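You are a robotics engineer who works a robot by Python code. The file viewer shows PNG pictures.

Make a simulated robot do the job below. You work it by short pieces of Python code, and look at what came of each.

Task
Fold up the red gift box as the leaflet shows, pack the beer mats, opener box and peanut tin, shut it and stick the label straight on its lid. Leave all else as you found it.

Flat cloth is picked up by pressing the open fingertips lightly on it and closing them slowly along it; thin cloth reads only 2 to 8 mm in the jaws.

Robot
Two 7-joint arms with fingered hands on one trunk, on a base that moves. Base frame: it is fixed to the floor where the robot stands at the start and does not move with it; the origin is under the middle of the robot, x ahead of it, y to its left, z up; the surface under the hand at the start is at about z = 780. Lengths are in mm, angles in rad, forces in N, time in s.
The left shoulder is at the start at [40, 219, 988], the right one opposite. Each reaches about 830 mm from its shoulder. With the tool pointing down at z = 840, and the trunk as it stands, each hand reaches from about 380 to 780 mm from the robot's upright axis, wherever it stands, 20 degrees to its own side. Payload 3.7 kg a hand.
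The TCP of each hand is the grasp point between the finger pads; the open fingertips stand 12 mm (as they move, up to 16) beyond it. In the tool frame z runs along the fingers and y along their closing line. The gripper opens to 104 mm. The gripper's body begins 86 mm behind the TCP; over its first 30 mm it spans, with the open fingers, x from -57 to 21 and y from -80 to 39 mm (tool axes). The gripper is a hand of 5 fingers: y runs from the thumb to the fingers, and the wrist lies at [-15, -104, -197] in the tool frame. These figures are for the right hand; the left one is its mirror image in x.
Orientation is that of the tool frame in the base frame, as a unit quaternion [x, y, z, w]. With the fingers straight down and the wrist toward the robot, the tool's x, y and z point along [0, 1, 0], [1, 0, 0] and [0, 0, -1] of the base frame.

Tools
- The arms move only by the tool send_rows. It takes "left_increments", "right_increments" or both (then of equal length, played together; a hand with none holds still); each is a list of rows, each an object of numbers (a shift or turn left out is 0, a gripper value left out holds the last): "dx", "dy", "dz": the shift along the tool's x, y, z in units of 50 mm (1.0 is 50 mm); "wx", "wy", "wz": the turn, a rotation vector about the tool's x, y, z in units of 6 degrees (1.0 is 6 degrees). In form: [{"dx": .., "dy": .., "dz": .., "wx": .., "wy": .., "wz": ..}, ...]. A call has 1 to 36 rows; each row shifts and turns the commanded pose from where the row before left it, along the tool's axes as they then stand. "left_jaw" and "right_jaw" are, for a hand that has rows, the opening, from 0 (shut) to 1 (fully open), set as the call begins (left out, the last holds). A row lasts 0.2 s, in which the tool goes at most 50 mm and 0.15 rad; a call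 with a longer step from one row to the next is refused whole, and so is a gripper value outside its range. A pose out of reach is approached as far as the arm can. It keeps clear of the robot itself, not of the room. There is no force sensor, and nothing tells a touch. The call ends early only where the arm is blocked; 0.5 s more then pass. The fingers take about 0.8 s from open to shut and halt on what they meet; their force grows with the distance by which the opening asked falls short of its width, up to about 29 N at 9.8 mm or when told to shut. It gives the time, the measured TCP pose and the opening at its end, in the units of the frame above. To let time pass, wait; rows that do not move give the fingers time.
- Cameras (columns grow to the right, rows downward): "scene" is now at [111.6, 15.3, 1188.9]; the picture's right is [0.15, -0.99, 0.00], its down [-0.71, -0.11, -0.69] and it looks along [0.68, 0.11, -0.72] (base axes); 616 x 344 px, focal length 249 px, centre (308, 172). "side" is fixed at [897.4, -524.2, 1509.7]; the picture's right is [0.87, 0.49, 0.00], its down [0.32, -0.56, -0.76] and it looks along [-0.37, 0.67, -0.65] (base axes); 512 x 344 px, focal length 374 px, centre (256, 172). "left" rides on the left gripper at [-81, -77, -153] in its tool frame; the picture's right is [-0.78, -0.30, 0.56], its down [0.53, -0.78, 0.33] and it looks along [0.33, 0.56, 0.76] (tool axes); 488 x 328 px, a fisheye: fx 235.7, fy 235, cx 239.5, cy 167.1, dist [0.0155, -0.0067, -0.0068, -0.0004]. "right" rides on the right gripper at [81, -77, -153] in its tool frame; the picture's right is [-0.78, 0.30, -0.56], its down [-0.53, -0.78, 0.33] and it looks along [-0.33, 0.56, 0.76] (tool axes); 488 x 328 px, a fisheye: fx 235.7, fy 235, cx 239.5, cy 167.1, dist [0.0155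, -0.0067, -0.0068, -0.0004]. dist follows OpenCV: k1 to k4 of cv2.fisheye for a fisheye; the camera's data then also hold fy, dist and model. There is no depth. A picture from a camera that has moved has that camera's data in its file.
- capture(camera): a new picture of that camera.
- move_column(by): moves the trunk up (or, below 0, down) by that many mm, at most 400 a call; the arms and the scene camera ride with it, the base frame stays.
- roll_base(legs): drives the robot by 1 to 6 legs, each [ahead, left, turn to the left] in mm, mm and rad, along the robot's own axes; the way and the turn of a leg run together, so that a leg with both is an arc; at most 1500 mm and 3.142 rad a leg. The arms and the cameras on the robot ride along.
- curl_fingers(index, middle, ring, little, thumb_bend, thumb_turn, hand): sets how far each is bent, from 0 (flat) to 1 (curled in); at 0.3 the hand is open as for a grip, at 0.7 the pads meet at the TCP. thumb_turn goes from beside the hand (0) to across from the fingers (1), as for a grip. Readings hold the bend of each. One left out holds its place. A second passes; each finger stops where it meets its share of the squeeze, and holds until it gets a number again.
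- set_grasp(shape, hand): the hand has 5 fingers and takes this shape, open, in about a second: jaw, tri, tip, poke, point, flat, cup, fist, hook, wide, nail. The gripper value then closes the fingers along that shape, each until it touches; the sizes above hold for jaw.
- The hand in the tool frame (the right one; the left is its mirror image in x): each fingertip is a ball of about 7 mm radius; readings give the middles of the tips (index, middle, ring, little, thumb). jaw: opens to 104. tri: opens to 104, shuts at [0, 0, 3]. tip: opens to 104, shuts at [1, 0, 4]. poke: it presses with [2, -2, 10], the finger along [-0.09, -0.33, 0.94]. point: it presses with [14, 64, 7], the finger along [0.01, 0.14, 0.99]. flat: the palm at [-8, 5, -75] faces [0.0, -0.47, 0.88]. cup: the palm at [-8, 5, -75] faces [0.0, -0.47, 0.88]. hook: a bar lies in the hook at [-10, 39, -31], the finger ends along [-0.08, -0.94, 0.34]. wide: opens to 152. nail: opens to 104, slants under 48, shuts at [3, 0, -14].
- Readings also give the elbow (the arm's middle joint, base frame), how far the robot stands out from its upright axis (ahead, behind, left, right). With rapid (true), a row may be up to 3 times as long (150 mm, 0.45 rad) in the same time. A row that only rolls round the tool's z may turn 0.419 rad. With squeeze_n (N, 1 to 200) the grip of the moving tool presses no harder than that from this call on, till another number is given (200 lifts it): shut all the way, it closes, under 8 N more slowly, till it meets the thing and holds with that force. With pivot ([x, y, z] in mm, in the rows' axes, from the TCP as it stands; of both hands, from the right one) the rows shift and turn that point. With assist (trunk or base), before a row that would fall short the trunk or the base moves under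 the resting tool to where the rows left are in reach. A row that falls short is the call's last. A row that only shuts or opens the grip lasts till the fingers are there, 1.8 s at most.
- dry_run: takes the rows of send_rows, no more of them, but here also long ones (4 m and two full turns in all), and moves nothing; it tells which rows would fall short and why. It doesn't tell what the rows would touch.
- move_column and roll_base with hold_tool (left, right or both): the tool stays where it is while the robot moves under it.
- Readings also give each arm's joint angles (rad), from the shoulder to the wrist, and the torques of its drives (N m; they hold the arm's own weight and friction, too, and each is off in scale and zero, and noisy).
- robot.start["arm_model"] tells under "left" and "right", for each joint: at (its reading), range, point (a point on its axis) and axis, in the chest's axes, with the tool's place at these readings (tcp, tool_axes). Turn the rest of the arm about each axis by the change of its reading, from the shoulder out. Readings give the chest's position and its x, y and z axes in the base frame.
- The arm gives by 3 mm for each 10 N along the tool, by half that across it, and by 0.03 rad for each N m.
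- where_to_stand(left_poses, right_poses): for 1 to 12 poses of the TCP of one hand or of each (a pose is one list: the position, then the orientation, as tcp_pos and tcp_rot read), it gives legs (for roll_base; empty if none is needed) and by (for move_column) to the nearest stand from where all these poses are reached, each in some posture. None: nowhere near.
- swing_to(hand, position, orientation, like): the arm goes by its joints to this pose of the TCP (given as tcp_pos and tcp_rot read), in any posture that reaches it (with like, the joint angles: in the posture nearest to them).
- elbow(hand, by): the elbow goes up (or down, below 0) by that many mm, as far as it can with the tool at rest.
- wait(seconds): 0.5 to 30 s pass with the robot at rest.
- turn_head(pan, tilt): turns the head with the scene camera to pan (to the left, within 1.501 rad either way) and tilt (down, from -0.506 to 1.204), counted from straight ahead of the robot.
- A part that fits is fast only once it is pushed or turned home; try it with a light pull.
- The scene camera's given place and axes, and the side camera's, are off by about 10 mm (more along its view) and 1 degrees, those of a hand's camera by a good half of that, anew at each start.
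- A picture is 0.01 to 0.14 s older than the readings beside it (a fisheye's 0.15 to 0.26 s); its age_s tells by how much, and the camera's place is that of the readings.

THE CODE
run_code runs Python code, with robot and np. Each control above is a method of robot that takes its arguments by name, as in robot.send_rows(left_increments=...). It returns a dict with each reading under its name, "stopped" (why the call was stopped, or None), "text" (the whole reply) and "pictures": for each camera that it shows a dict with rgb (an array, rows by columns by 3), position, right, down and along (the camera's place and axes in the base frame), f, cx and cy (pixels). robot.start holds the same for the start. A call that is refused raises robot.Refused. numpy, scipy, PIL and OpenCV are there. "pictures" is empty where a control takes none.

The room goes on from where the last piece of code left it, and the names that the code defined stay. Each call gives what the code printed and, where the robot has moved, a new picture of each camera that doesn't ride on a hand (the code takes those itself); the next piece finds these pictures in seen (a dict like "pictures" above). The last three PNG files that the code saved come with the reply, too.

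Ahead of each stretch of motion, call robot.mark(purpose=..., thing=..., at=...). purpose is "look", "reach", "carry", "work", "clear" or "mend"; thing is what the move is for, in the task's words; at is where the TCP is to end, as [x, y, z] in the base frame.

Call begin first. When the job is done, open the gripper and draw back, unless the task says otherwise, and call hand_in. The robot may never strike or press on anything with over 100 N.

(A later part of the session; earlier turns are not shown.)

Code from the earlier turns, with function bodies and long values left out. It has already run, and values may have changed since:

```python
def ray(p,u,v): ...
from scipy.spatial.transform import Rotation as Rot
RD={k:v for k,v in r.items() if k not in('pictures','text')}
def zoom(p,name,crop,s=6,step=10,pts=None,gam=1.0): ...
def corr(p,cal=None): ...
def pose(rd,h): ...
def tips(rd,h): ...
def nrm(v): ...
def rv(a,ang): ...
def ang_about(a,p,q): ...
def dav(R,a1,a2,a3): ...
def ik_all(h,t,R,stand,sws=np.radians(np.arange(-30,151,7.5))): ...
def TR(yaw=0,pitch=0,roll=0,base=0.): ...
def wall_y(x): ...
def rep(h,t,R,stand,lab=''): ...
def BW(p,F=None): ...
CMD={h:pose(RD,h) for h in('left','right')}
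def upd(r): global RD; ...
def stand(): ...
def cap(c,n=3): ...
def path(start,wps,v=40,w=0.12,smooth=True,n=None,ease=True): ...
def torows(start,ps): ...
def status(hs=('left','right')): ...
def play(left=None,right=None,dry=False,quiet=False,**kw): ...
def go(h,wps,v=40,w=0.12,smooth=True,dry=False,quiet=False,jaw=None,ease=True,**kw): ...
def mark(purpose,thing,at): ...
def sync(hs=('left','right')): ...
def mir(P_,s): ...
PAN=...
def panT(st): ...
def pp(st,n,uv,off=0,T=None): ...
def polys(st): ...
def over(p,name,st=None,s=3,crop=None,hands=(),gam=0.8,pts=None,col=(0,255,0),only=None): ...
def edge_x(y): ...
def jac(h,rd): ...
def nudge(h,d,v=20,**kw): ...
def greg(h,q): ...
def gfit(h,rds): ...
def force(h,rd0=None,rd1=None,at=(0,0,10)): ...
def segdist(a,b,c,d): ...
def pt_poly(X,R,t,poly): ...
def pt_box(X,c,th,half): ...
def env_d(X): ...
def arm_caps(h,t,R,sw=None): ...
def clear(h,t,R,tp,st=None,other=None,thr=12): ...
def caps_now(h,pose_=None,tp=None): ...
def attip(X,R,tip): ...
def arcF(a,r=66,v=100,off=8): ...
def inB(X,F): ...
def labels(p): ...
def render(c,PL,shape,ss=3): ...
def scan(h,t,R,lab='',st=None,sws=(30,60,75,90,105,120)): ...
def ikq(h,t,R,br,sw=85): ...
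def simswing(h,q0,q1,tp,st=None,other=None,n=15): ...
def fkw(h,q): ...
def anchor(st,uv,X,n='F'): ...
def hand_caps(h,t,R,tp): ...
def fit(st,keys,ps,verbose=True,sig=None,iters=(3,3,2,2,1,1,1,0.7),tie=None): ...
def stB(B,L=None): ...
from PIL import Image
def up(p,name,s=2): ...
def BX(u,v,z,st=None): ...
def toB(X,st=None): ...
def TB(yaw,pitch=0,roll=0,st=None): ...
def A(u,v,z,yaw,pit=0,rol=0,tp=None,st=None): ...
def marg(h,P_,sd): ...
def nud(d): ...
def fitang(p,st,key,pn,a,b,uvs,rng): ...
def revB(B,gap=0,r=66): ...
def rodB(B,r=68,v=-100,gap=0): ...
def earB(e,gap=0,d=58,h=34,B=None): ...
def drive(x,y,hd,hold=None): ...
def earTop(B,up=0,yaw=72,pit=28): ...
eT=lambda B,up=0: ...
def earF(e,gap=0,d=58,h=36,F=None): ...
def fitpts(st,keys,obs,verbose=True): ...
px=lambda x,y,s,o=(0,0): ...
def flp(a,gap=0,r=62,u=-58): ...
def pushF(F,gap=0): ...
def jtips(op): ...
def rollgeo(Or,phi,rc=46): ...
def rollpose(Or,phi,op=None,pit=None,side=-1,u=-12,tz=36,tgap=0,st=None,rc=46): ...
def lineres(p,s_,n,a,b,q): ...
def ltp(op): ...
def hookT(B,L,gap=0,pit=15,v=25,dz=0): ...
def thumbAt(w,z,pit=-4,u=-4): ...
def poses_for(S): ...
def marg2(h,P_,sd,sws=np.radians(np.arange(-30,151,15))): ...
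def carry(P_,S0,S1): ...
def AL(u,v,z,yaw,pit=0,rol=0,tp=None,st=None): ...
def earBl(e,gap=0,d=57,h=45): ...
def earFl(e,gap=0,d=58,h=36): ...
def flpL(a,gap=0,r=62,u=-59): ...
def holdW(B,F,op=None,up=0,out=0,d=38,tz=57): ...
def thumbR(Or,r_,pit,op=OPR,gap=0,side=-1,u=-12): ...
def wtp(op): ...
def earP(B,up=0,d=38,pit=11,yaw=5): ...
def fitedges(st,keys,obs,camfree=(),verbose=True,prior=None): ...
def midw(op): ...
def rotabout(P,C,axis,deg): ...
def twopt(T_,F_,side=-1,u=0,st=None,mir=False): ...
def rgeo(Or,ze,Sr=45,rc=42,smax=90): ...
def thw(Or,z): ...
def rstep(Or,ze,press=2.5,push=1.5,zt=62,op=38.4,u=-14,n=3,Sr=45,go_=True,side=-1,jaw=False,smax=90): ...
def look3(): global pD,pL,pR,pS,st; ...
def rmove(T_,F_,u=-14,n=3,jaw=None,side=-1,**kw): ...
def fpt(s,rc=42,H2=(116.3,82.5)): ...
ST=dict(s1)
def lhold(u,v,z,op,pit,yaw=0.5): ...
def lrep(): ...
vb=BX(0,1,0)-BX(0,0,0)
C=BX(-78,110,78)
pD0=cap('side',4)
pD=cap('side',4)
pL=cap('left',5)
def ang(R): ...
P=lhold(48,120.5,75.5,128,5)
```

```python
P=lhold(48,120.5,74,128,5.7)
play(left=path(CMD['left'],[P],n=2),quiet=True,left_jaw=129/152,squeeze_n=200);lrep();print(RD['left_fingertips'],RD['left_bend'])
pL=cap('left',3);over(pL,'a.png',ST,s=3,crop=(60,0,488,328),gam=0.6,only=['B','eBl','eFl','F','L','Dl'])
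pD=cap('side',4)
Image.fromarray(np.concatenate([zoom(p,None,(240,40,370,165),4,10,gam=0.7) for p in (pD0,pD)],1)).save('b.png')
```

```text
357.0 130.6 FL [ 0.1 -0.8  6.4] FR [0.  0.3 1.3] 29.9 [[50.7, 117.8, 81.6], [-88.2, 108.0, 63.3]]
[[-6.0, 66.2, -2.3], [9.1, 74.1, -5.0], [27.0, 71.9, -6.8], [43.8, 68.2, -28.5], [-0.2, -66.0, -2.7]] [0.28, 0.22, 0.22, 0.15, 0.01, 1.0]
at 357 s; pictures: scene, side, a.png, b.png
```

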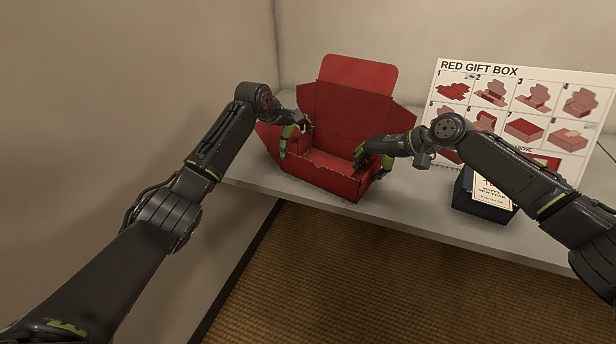

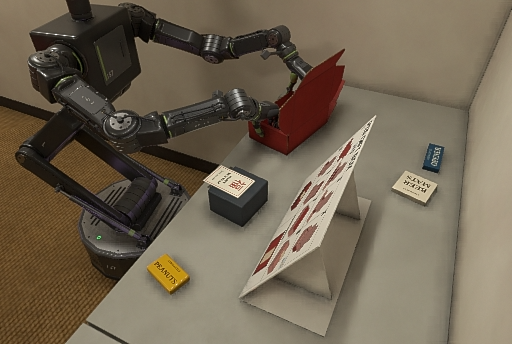

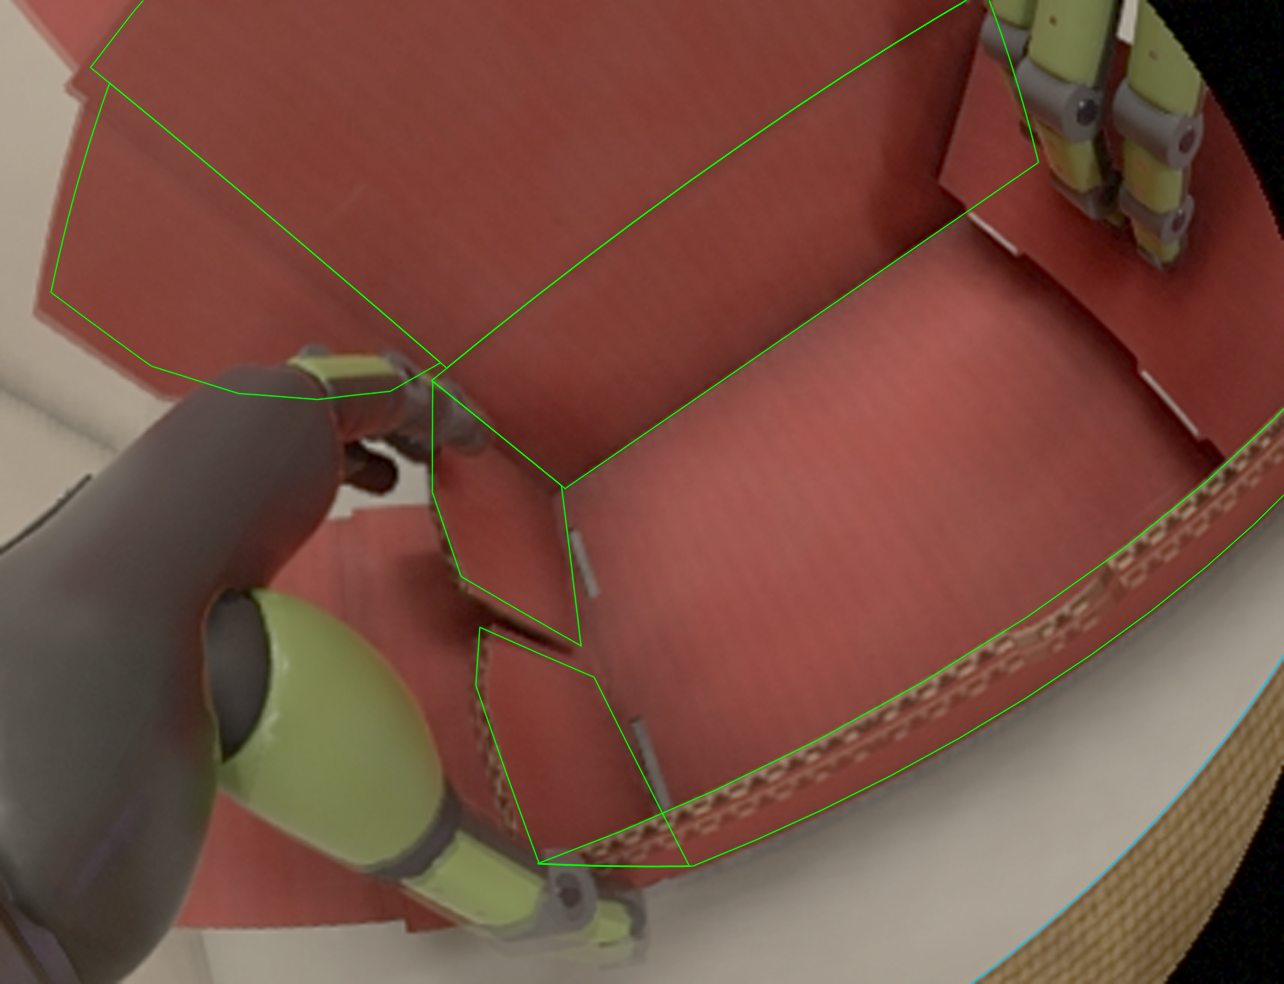

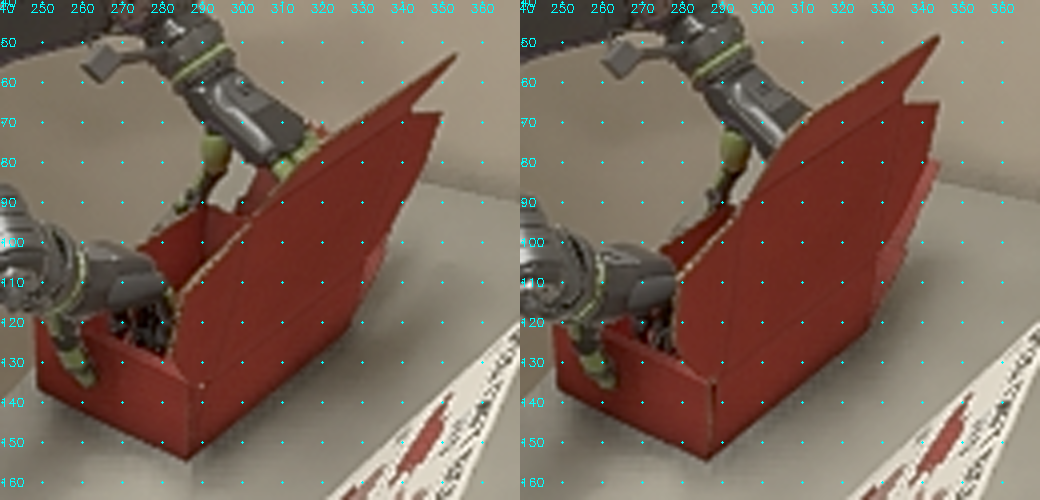

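```python
pL=cap('left',3);lrep();print(RD['left_fingertips'],RD['left_bend'])
pS=cap('scene',4);pD=cap('side',4)
S1=fit(dict(ST,F=91,B=89),['x','y','th','B','L','F'],[pS,pD])
over(pL,'a.png',dict(ST,B=90,F=92),s=3,crop=(60,0,488,328),gam=0.6,only=['B','eBl','eFl','F','L','Dl'])
pR=cap('right',3);over(pR,'b.png',dict(ST,B=90,F=92),s=3,crop=(100,0,488,328),gam=0.6,only=['B','eBl','eFl','F','L','Dl','Or'])
```

```text
357.0 130.6 FL [ 0.1 -0.8  6.4] FR [0.  0.3 1.3] 29.9 [[50.7, 117.8, 81.6], [-88.2, 108.0, 63.3]]
[[-6.0, 66.2, -2.3], [9.1, 74.1, -5.0], [27.0, 71.9, -6.8], [43.8, 68.2, -28.5], [-0.2, -66.0, -2.7]] [0.28, 0.22, 0.22, 0.15, 0.01, 1.0]
{'x': 473.9, 'y': 462.5, 'th': -10.4, 'B': 91.0, 'L': -5.5, 'F': 92.8}
at 357 s; pictures: a.png, b.png
```

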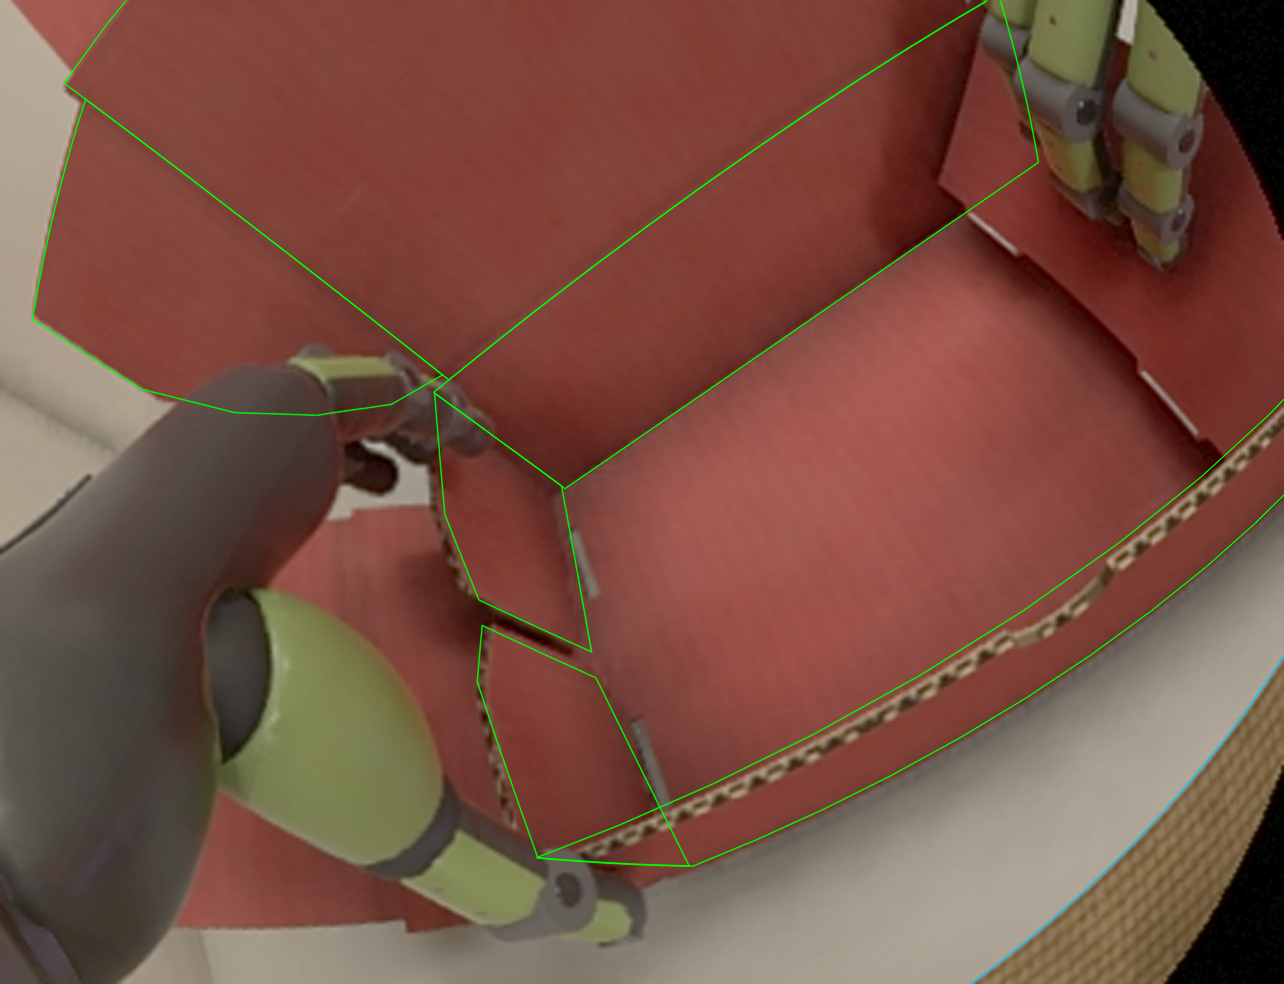

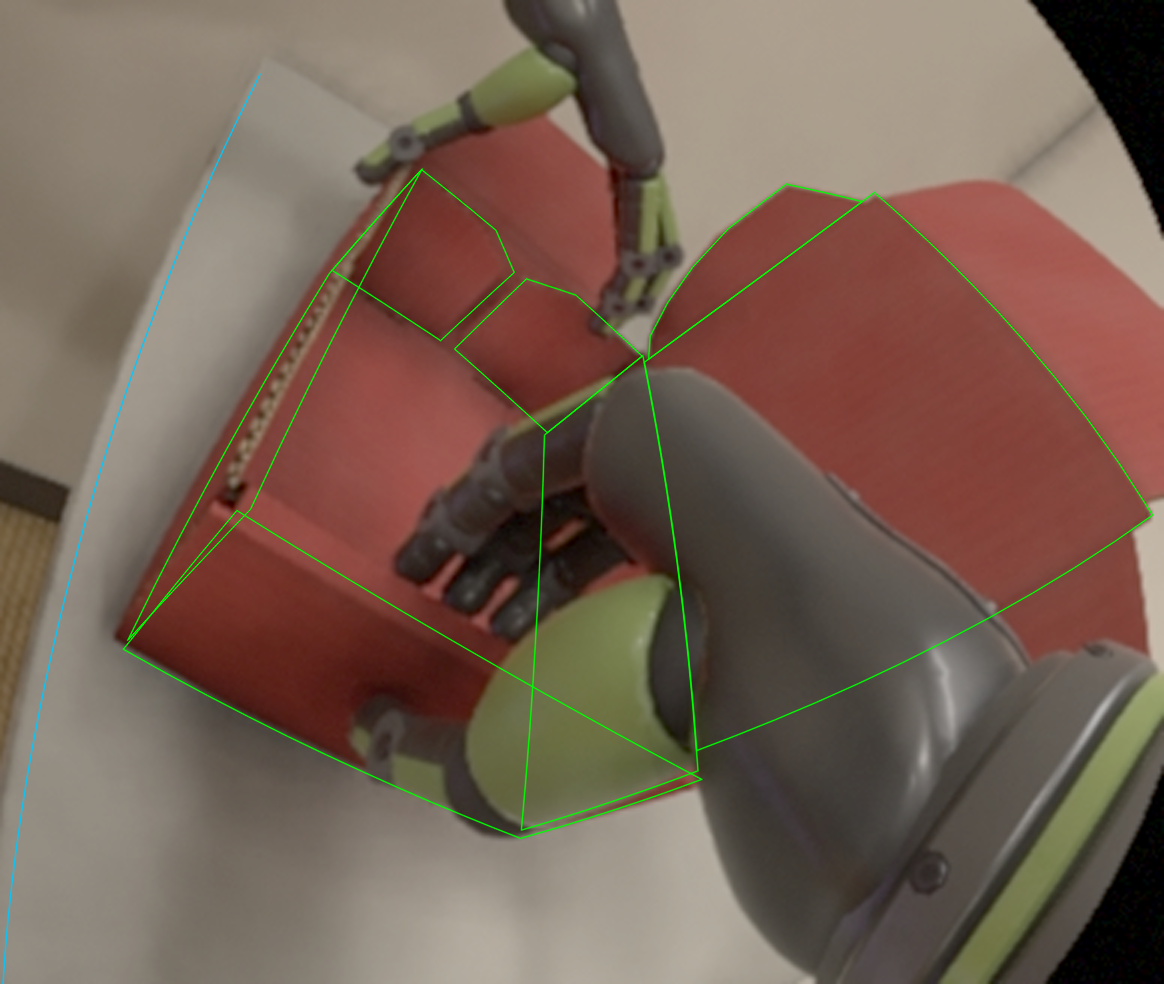

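```python
ST.update(B=90,F=91.5)
mark('work','red gift box: roll right inner side wall',BX(-14,-112,42))
for T_,s in (((128.5,44),63),((128.3,42),75)):
    rmove(T_,fpt(s,40),n=2,jaw=True)
lrep()
pL=cap('left',3);zoom(pL,'a.png',(300,0,488,240),5,10,gam=0.55)
pR=cap('right',3);zoom(pR,'b.png',(120,100,340,300),5,10,gam=0.6)
```

```text
cmd (128.5, 44) (np.float64(90.6), np.float64(50.7)) op 23 pit 10 | w 19.4 FR [-0.4 -0.8  0.1] FL [0.7 0.6 5.1] [[-2.5, -96.2, 49.0], [-14.2, -119.4, 46.4]]
cmd (128.3, 42) (np.float64(97.7), np.float64(46.1)) op 16 pit 8 | w 14.6 FR [1.7 2.7 2.6] FL [1.2 0.1 5.6] [[-2.9, -97.7, 45.6], [-14.2, -120.9, 44.1]]
359.0 128.7 FL [1.2 0.1 5.6] FR [1.7 2.7 2.6] 14.6 [[49.8, 122.4, 81.4], [-93.9, 110.2, 66.6]]
at 359 s; pictures: scene, side, a.png, b.png
```

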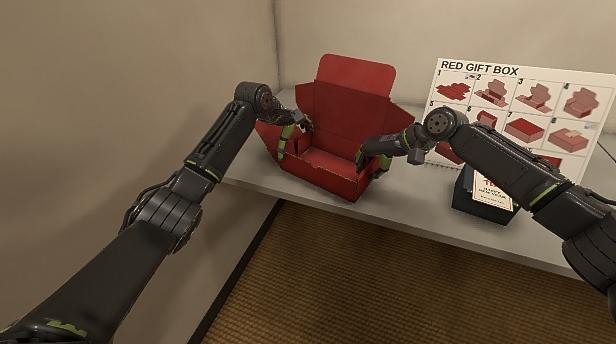

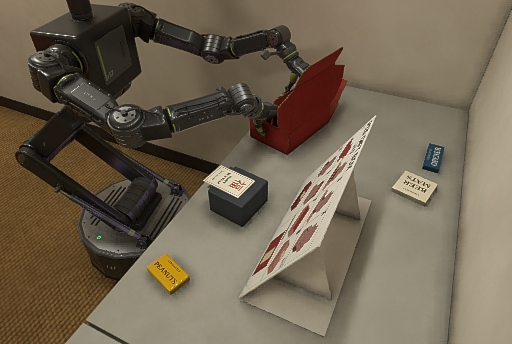

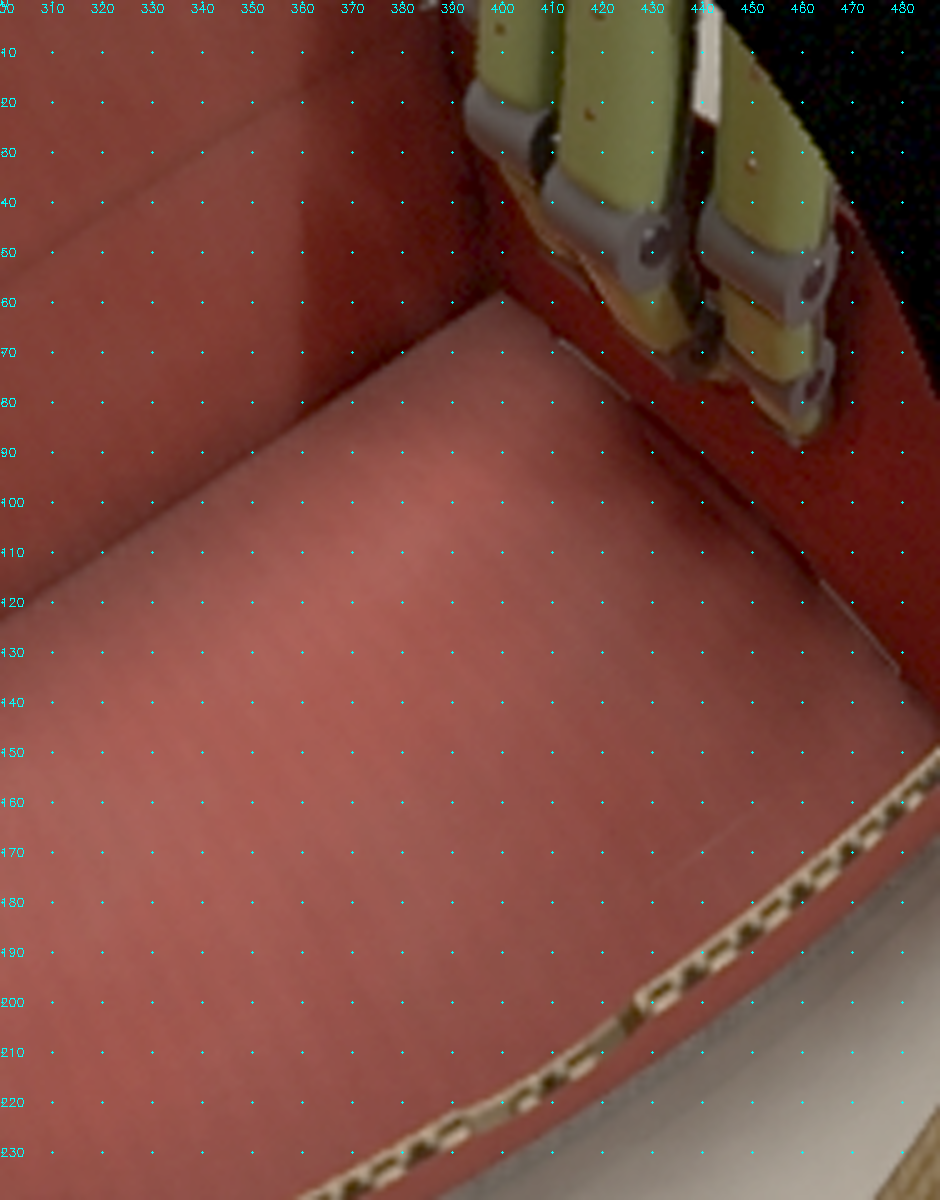

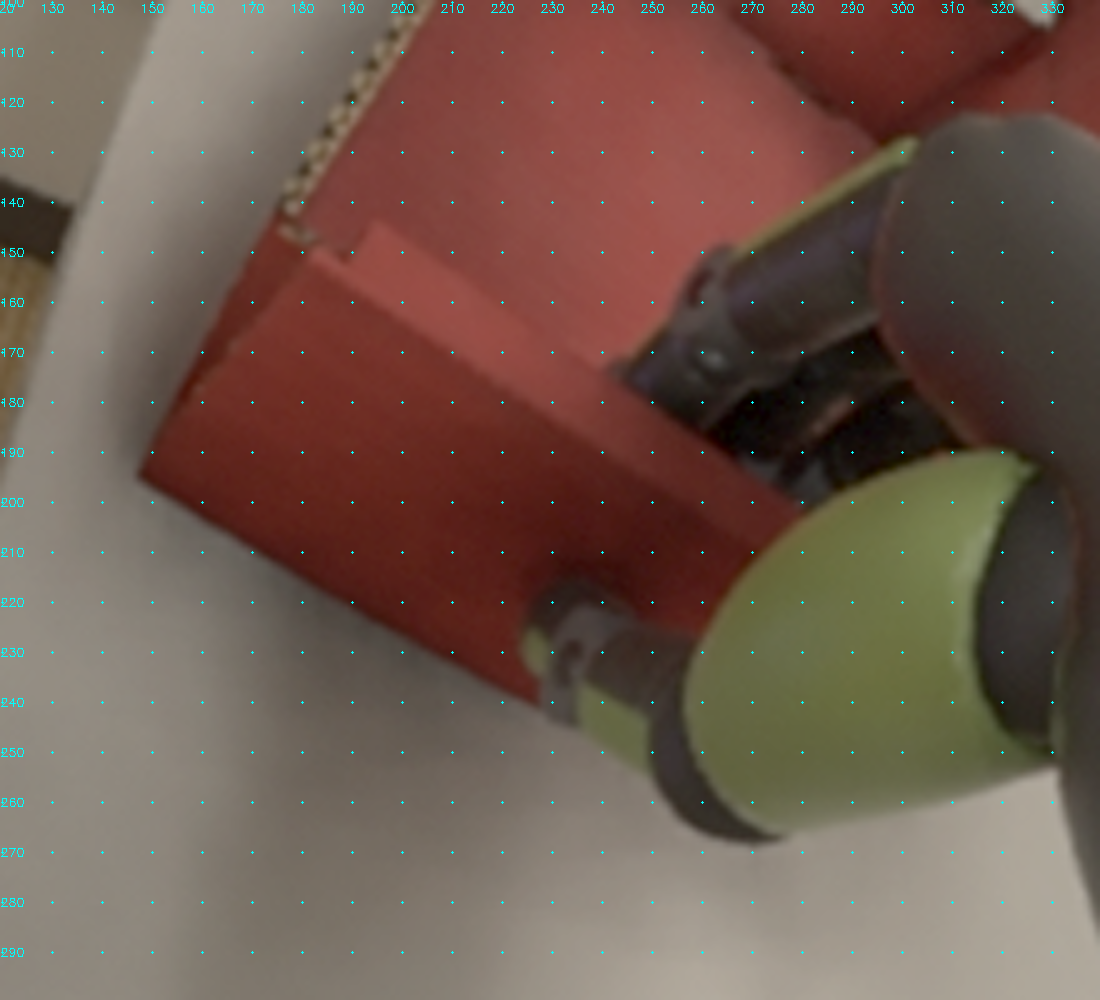

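```python
pS=cap('scene',4);pD=cap('side',4);pL=cap('left',5)
S1=fit(dict(ST,Sr=90,Ir=90),['x','y','th','B','L','F','Or'],[pS,pD])
S2=dict(S1,y=S1['y']-2,B=90,F=90,Or=90)
sl=[BX(u,v,1.5,S2) for u in(-56,-25,25,56) for v in(-114.5,114.5)]
over(pL,'a.png',S2,s=3,crop=(60,0,488,328),gam=0.55,only=['bot','B','F','Ir'],pts=sl)
zoom(pL,'b.png',(385,40,488,160),9,10,gam=0.45)
Image.fromarray(np.concatenate([over(pD,None,None,s=6,crop=(240,80,340,165),gam=0.6),over(pD,None,S2,s=6,crop=(240,80,340,165),gam=0.6)],1)).save('c.png')
print(toB(tips(RD,'right'),S2),toB(tips(RD,'left'),S2))
```

```text
{'x': 477.2, 'y': 466.5, 'th': -11.3, 'B': 93.8, 'L': -6.0, 'F': 87.9, 'Or': 89.1}
[[ -17.8 -105.    45.4]
 [  -0.7 -104.5   45.5]
 [  15.6 -100.9   49.2]
 [  30.8 -106.4   61.3]
 [ -11.5 -127.9   44. ]] [[ 46.3  99.9  81.1]
 [ 47.9 116.6  81.4]
 [ 45.7 132.7  84.1]
 [ 39.9 147.7 103.7]
 [-95.6 101.6  66.6]]
at 359 s; pictures: a.png, b.png, c.png
```

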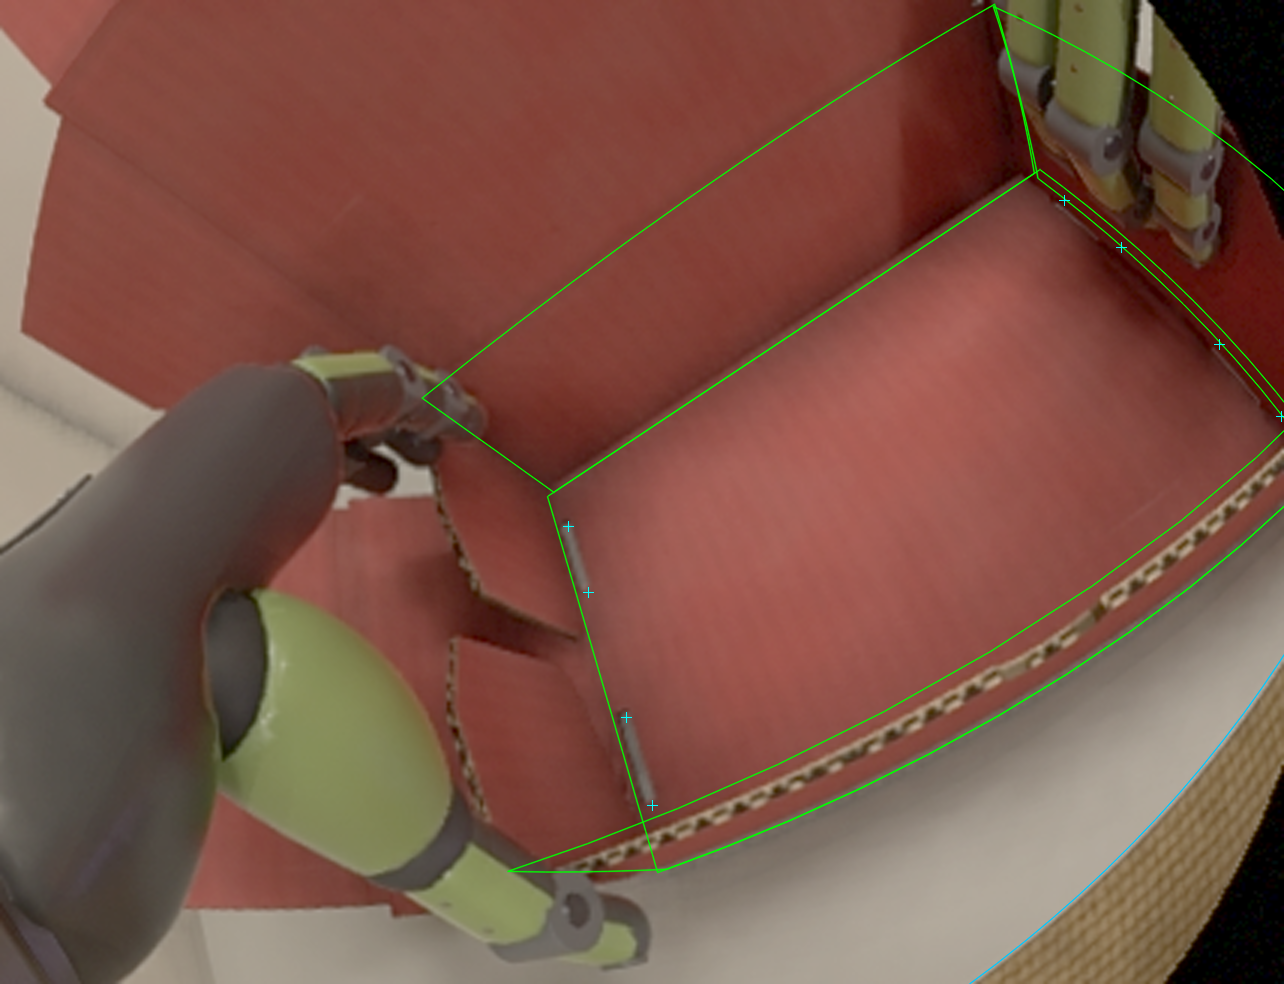

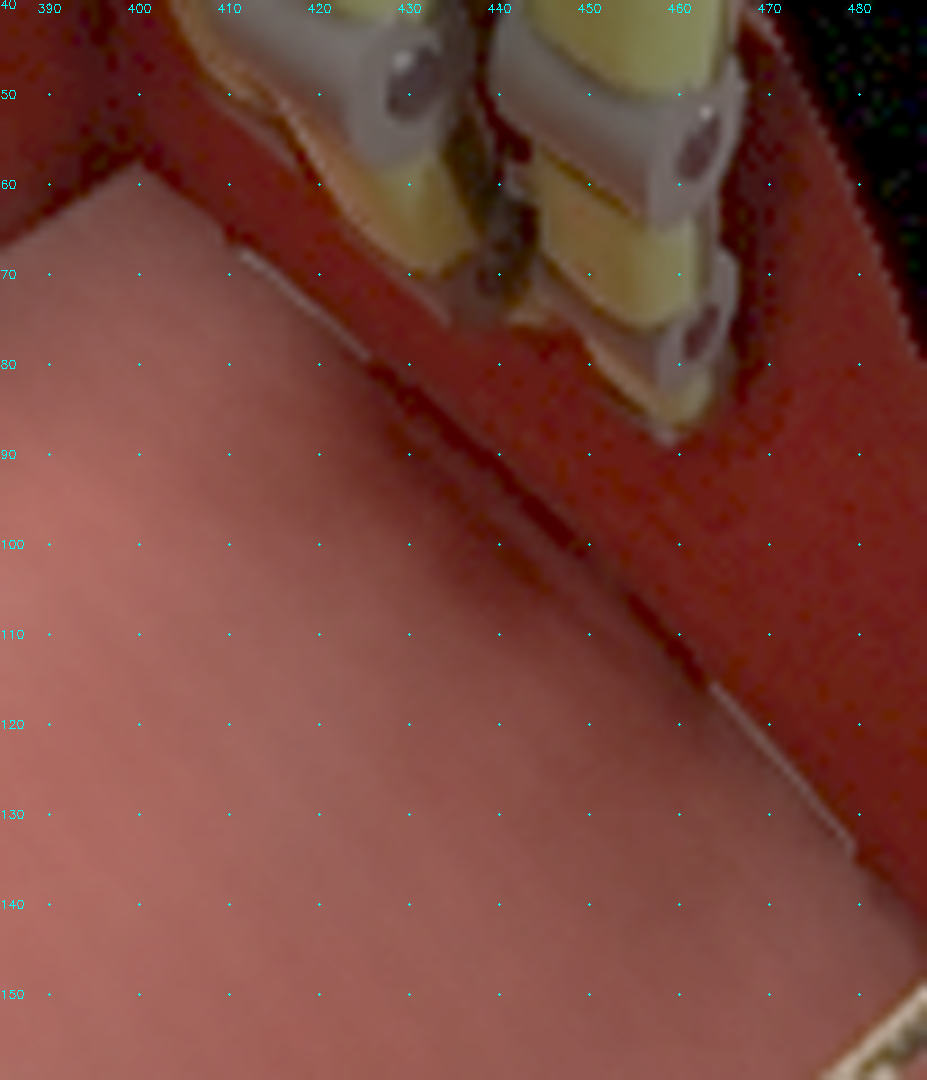

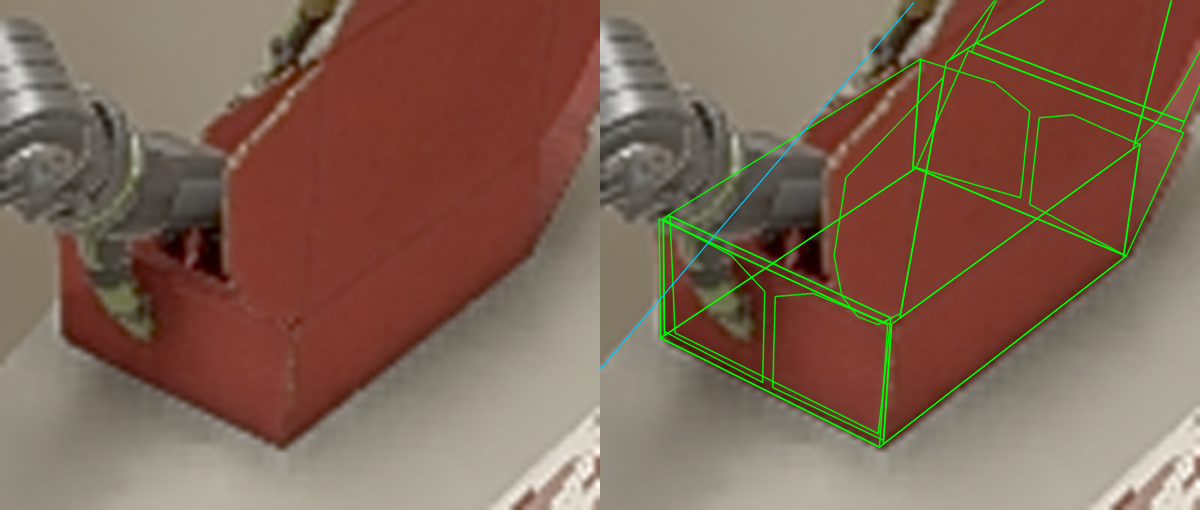

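```python
ST.update(x=S2['x'],y=S2['y'],th=S2['th'],Sr=90,Ir=90,Or=90,B=91,F=89,L=-5)
ub=BX(1,0,0)-BX(0,0,0);vb=BX(0,1,0)-BX(0,0,0)
print(toB(CMD['right'][0]),toB(pose(RD,'right')[0]))
pL0=pL
P=(CMD['right'][0]+0.5*vb+[0,0,-4],CMD['right'][1])
play(right=path(CMD['right'],[P],n=3),right_jaw=0.0,squeeze_n=22,quiet=True);lrep();print(toB(tips(RD,'right')))
pL=cap('left',5);zoom(pL,'b.png',(385,40,488,160),9,10,gam=0.45)
pR=cap('right',3);zoom(pR,'a.png',(120,100,340,300),5,10,gam=0.6)
```

```text
[ -11.4 -120.1   48. ] [ -11.9 -118.4   47.6]
360.1 128.7 FL [ 2.5 -0.1  5.4] FR [ 0.2 -0.4  7.1] 10.1 [[45.7, 114.6, 81.3], [-96.9, 99.7, 65.5]]
[[ -17.1 -108.8   44.1]
 [  -0.3 -108.    44.3]
 [  15.8 -107.1   48.6]
 [  31.9 -108.3   60. ]
 [ -11.9 -127.4   43.7]]
at 360 s; pictures: scene, side, b.png, a.png
```

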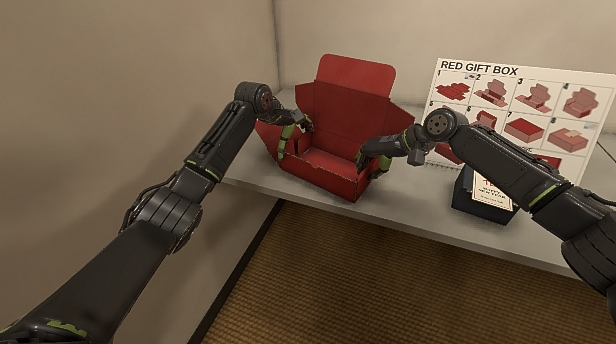

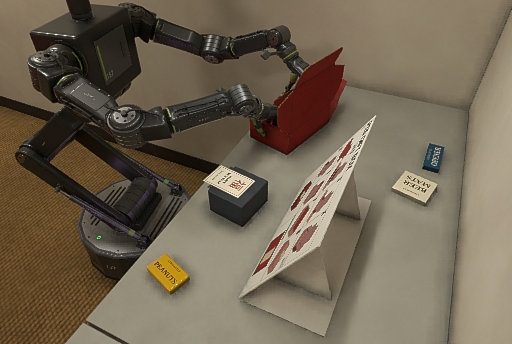

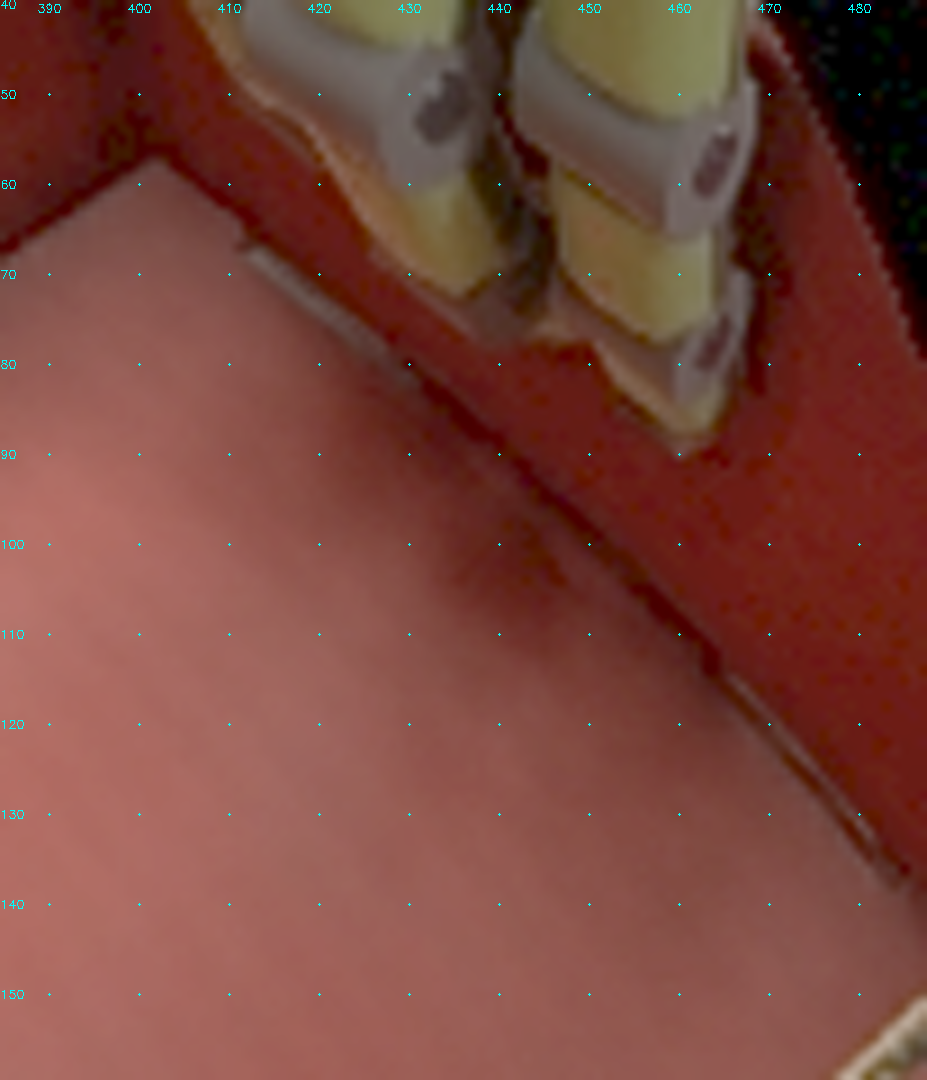

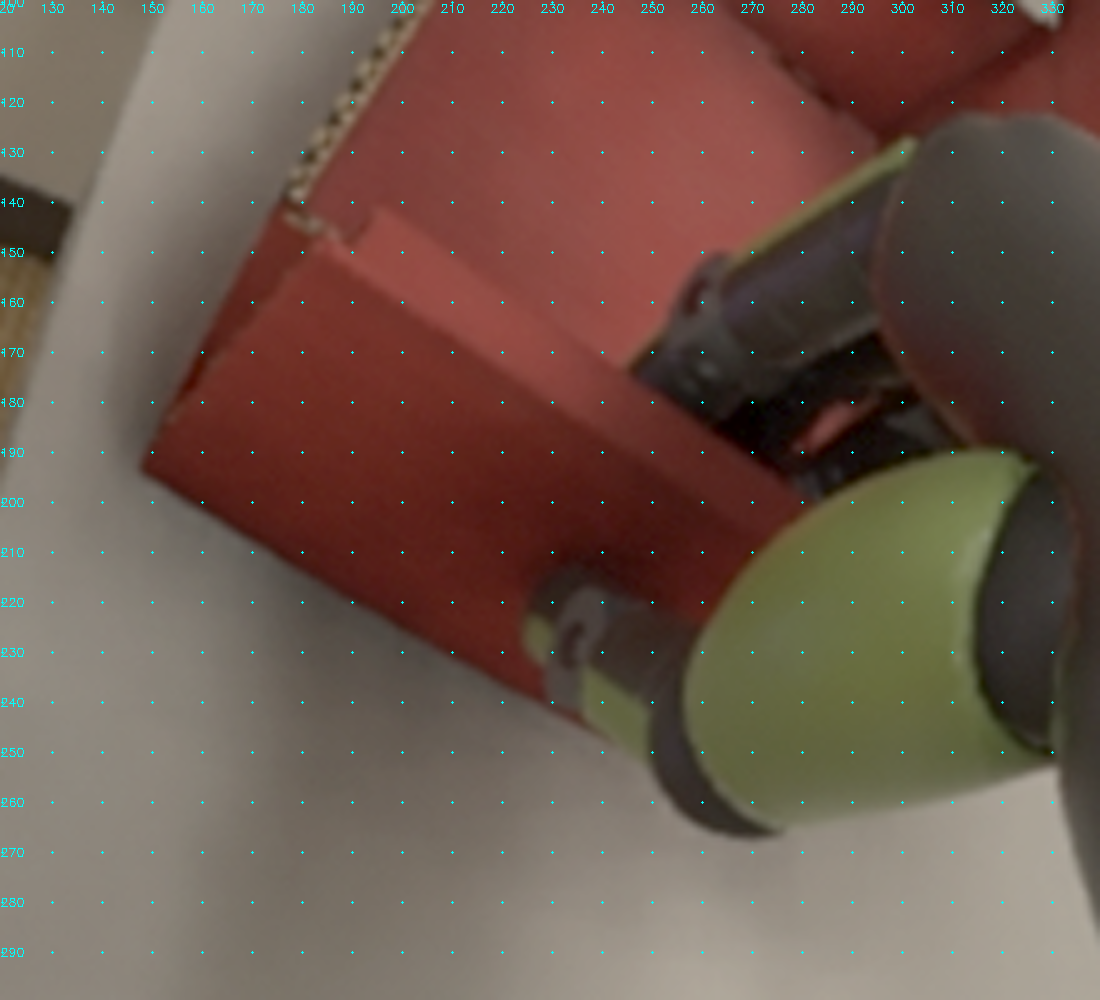

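```python
P0=CMD['right']
P=(P0[0]+[0,0,-5],P0[1])
play(right=path(P0,[P],n=2),quiet=True);lrep();print(toB(tips(RD,'right'))[[0,1,4]])
pL1=cap('left',4)
P=(P0[0]+[0,0,3],P0[1])
play(right=path(CMD['right'],[P],n=2),quiet=True)
play(right=[P,P],right_jaw=24/104,quiet=True);lrep();print(toB(tips(RD,'right'))[[0,1,4]])
pL2=cap('left',4)
Image.fromarray(np.concatenate([zoom(p,None,(390,40,488,160),6,10,gam=0.45) for p in (pL1,pL2)],1)).save('a.png')
```

```text
361.0 128.6 FL [ 1.9 -0.1  5.3] FR [-0.5 -1.  12.6] 10.0 [[47.1, 115.5, 79.4], [-94.7, 100.4, 64.7]]
[[ -17.2 -108.6   43.6]
 [  -1.5 -108.4   44.1]
 [ -12.  -127.2   43.2]]
363.3 128.6 FL [ 0.3 -0.4  5.7] FR [0.4 1.1 1.2] 28.6 [[46.3, 114.6, 80.3], [-96.3, 100.4, 64.0]]
[[ -17.6  -98.9   44.7]
 [  -0.3  -98.1   44.4]
 [  -9.9 -139.3   41. ]]
at 364 s; pictures: scene, side, a.png
```

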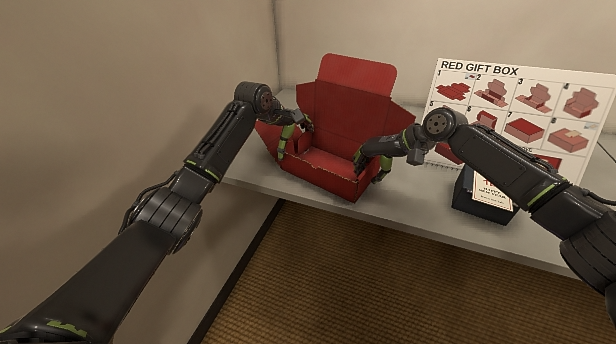

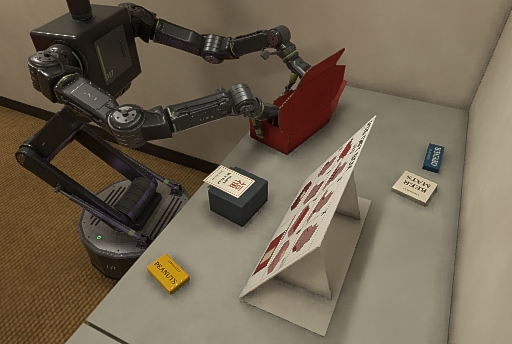

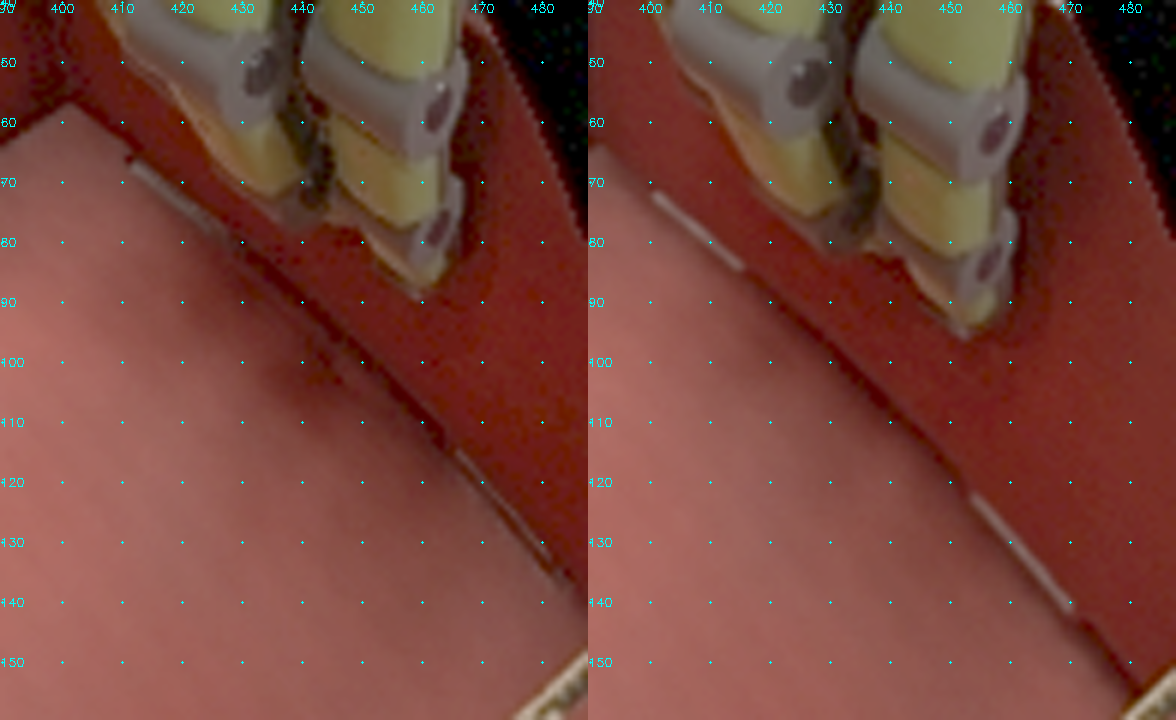

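```python
def onplane(p,px,axis,val,st=None):
    c=corr(p);o=np.array(c['position'],float);d=ray(c,*px)
    if isinstance(d,tuple): d=d[1]
    a=toB(o,st) if False else None
    st=st or ST;O=BX(0,0,0,st);E=np.array([BX(1,0,0,st)-O,BX(0,1,0,st)-O,BX(0,0,1,st)-O])
    ob=E@(o-O);db=E@d;return np.round(ob+db*(val-ob[axis])/db[axis],1)
zoom(pR,'a.png',(165,125,225,175),18,5,gam=0.6)
zoom(pL1,'b.png',(395,50,440,90),22,5,gam=0.45)
zoom(pL1,'c.png',(450,105,488,150),22,5,gam=0.45)
print(toB(np.array(corr(pR)['position'])),toB(np.array(corr(pL1)['position'])))
```

```text
[ -90.4 -211.6  186. ] [-104.9   20.8  201.1]
at 364 s; pictures: a.png, b.png, c.png
```

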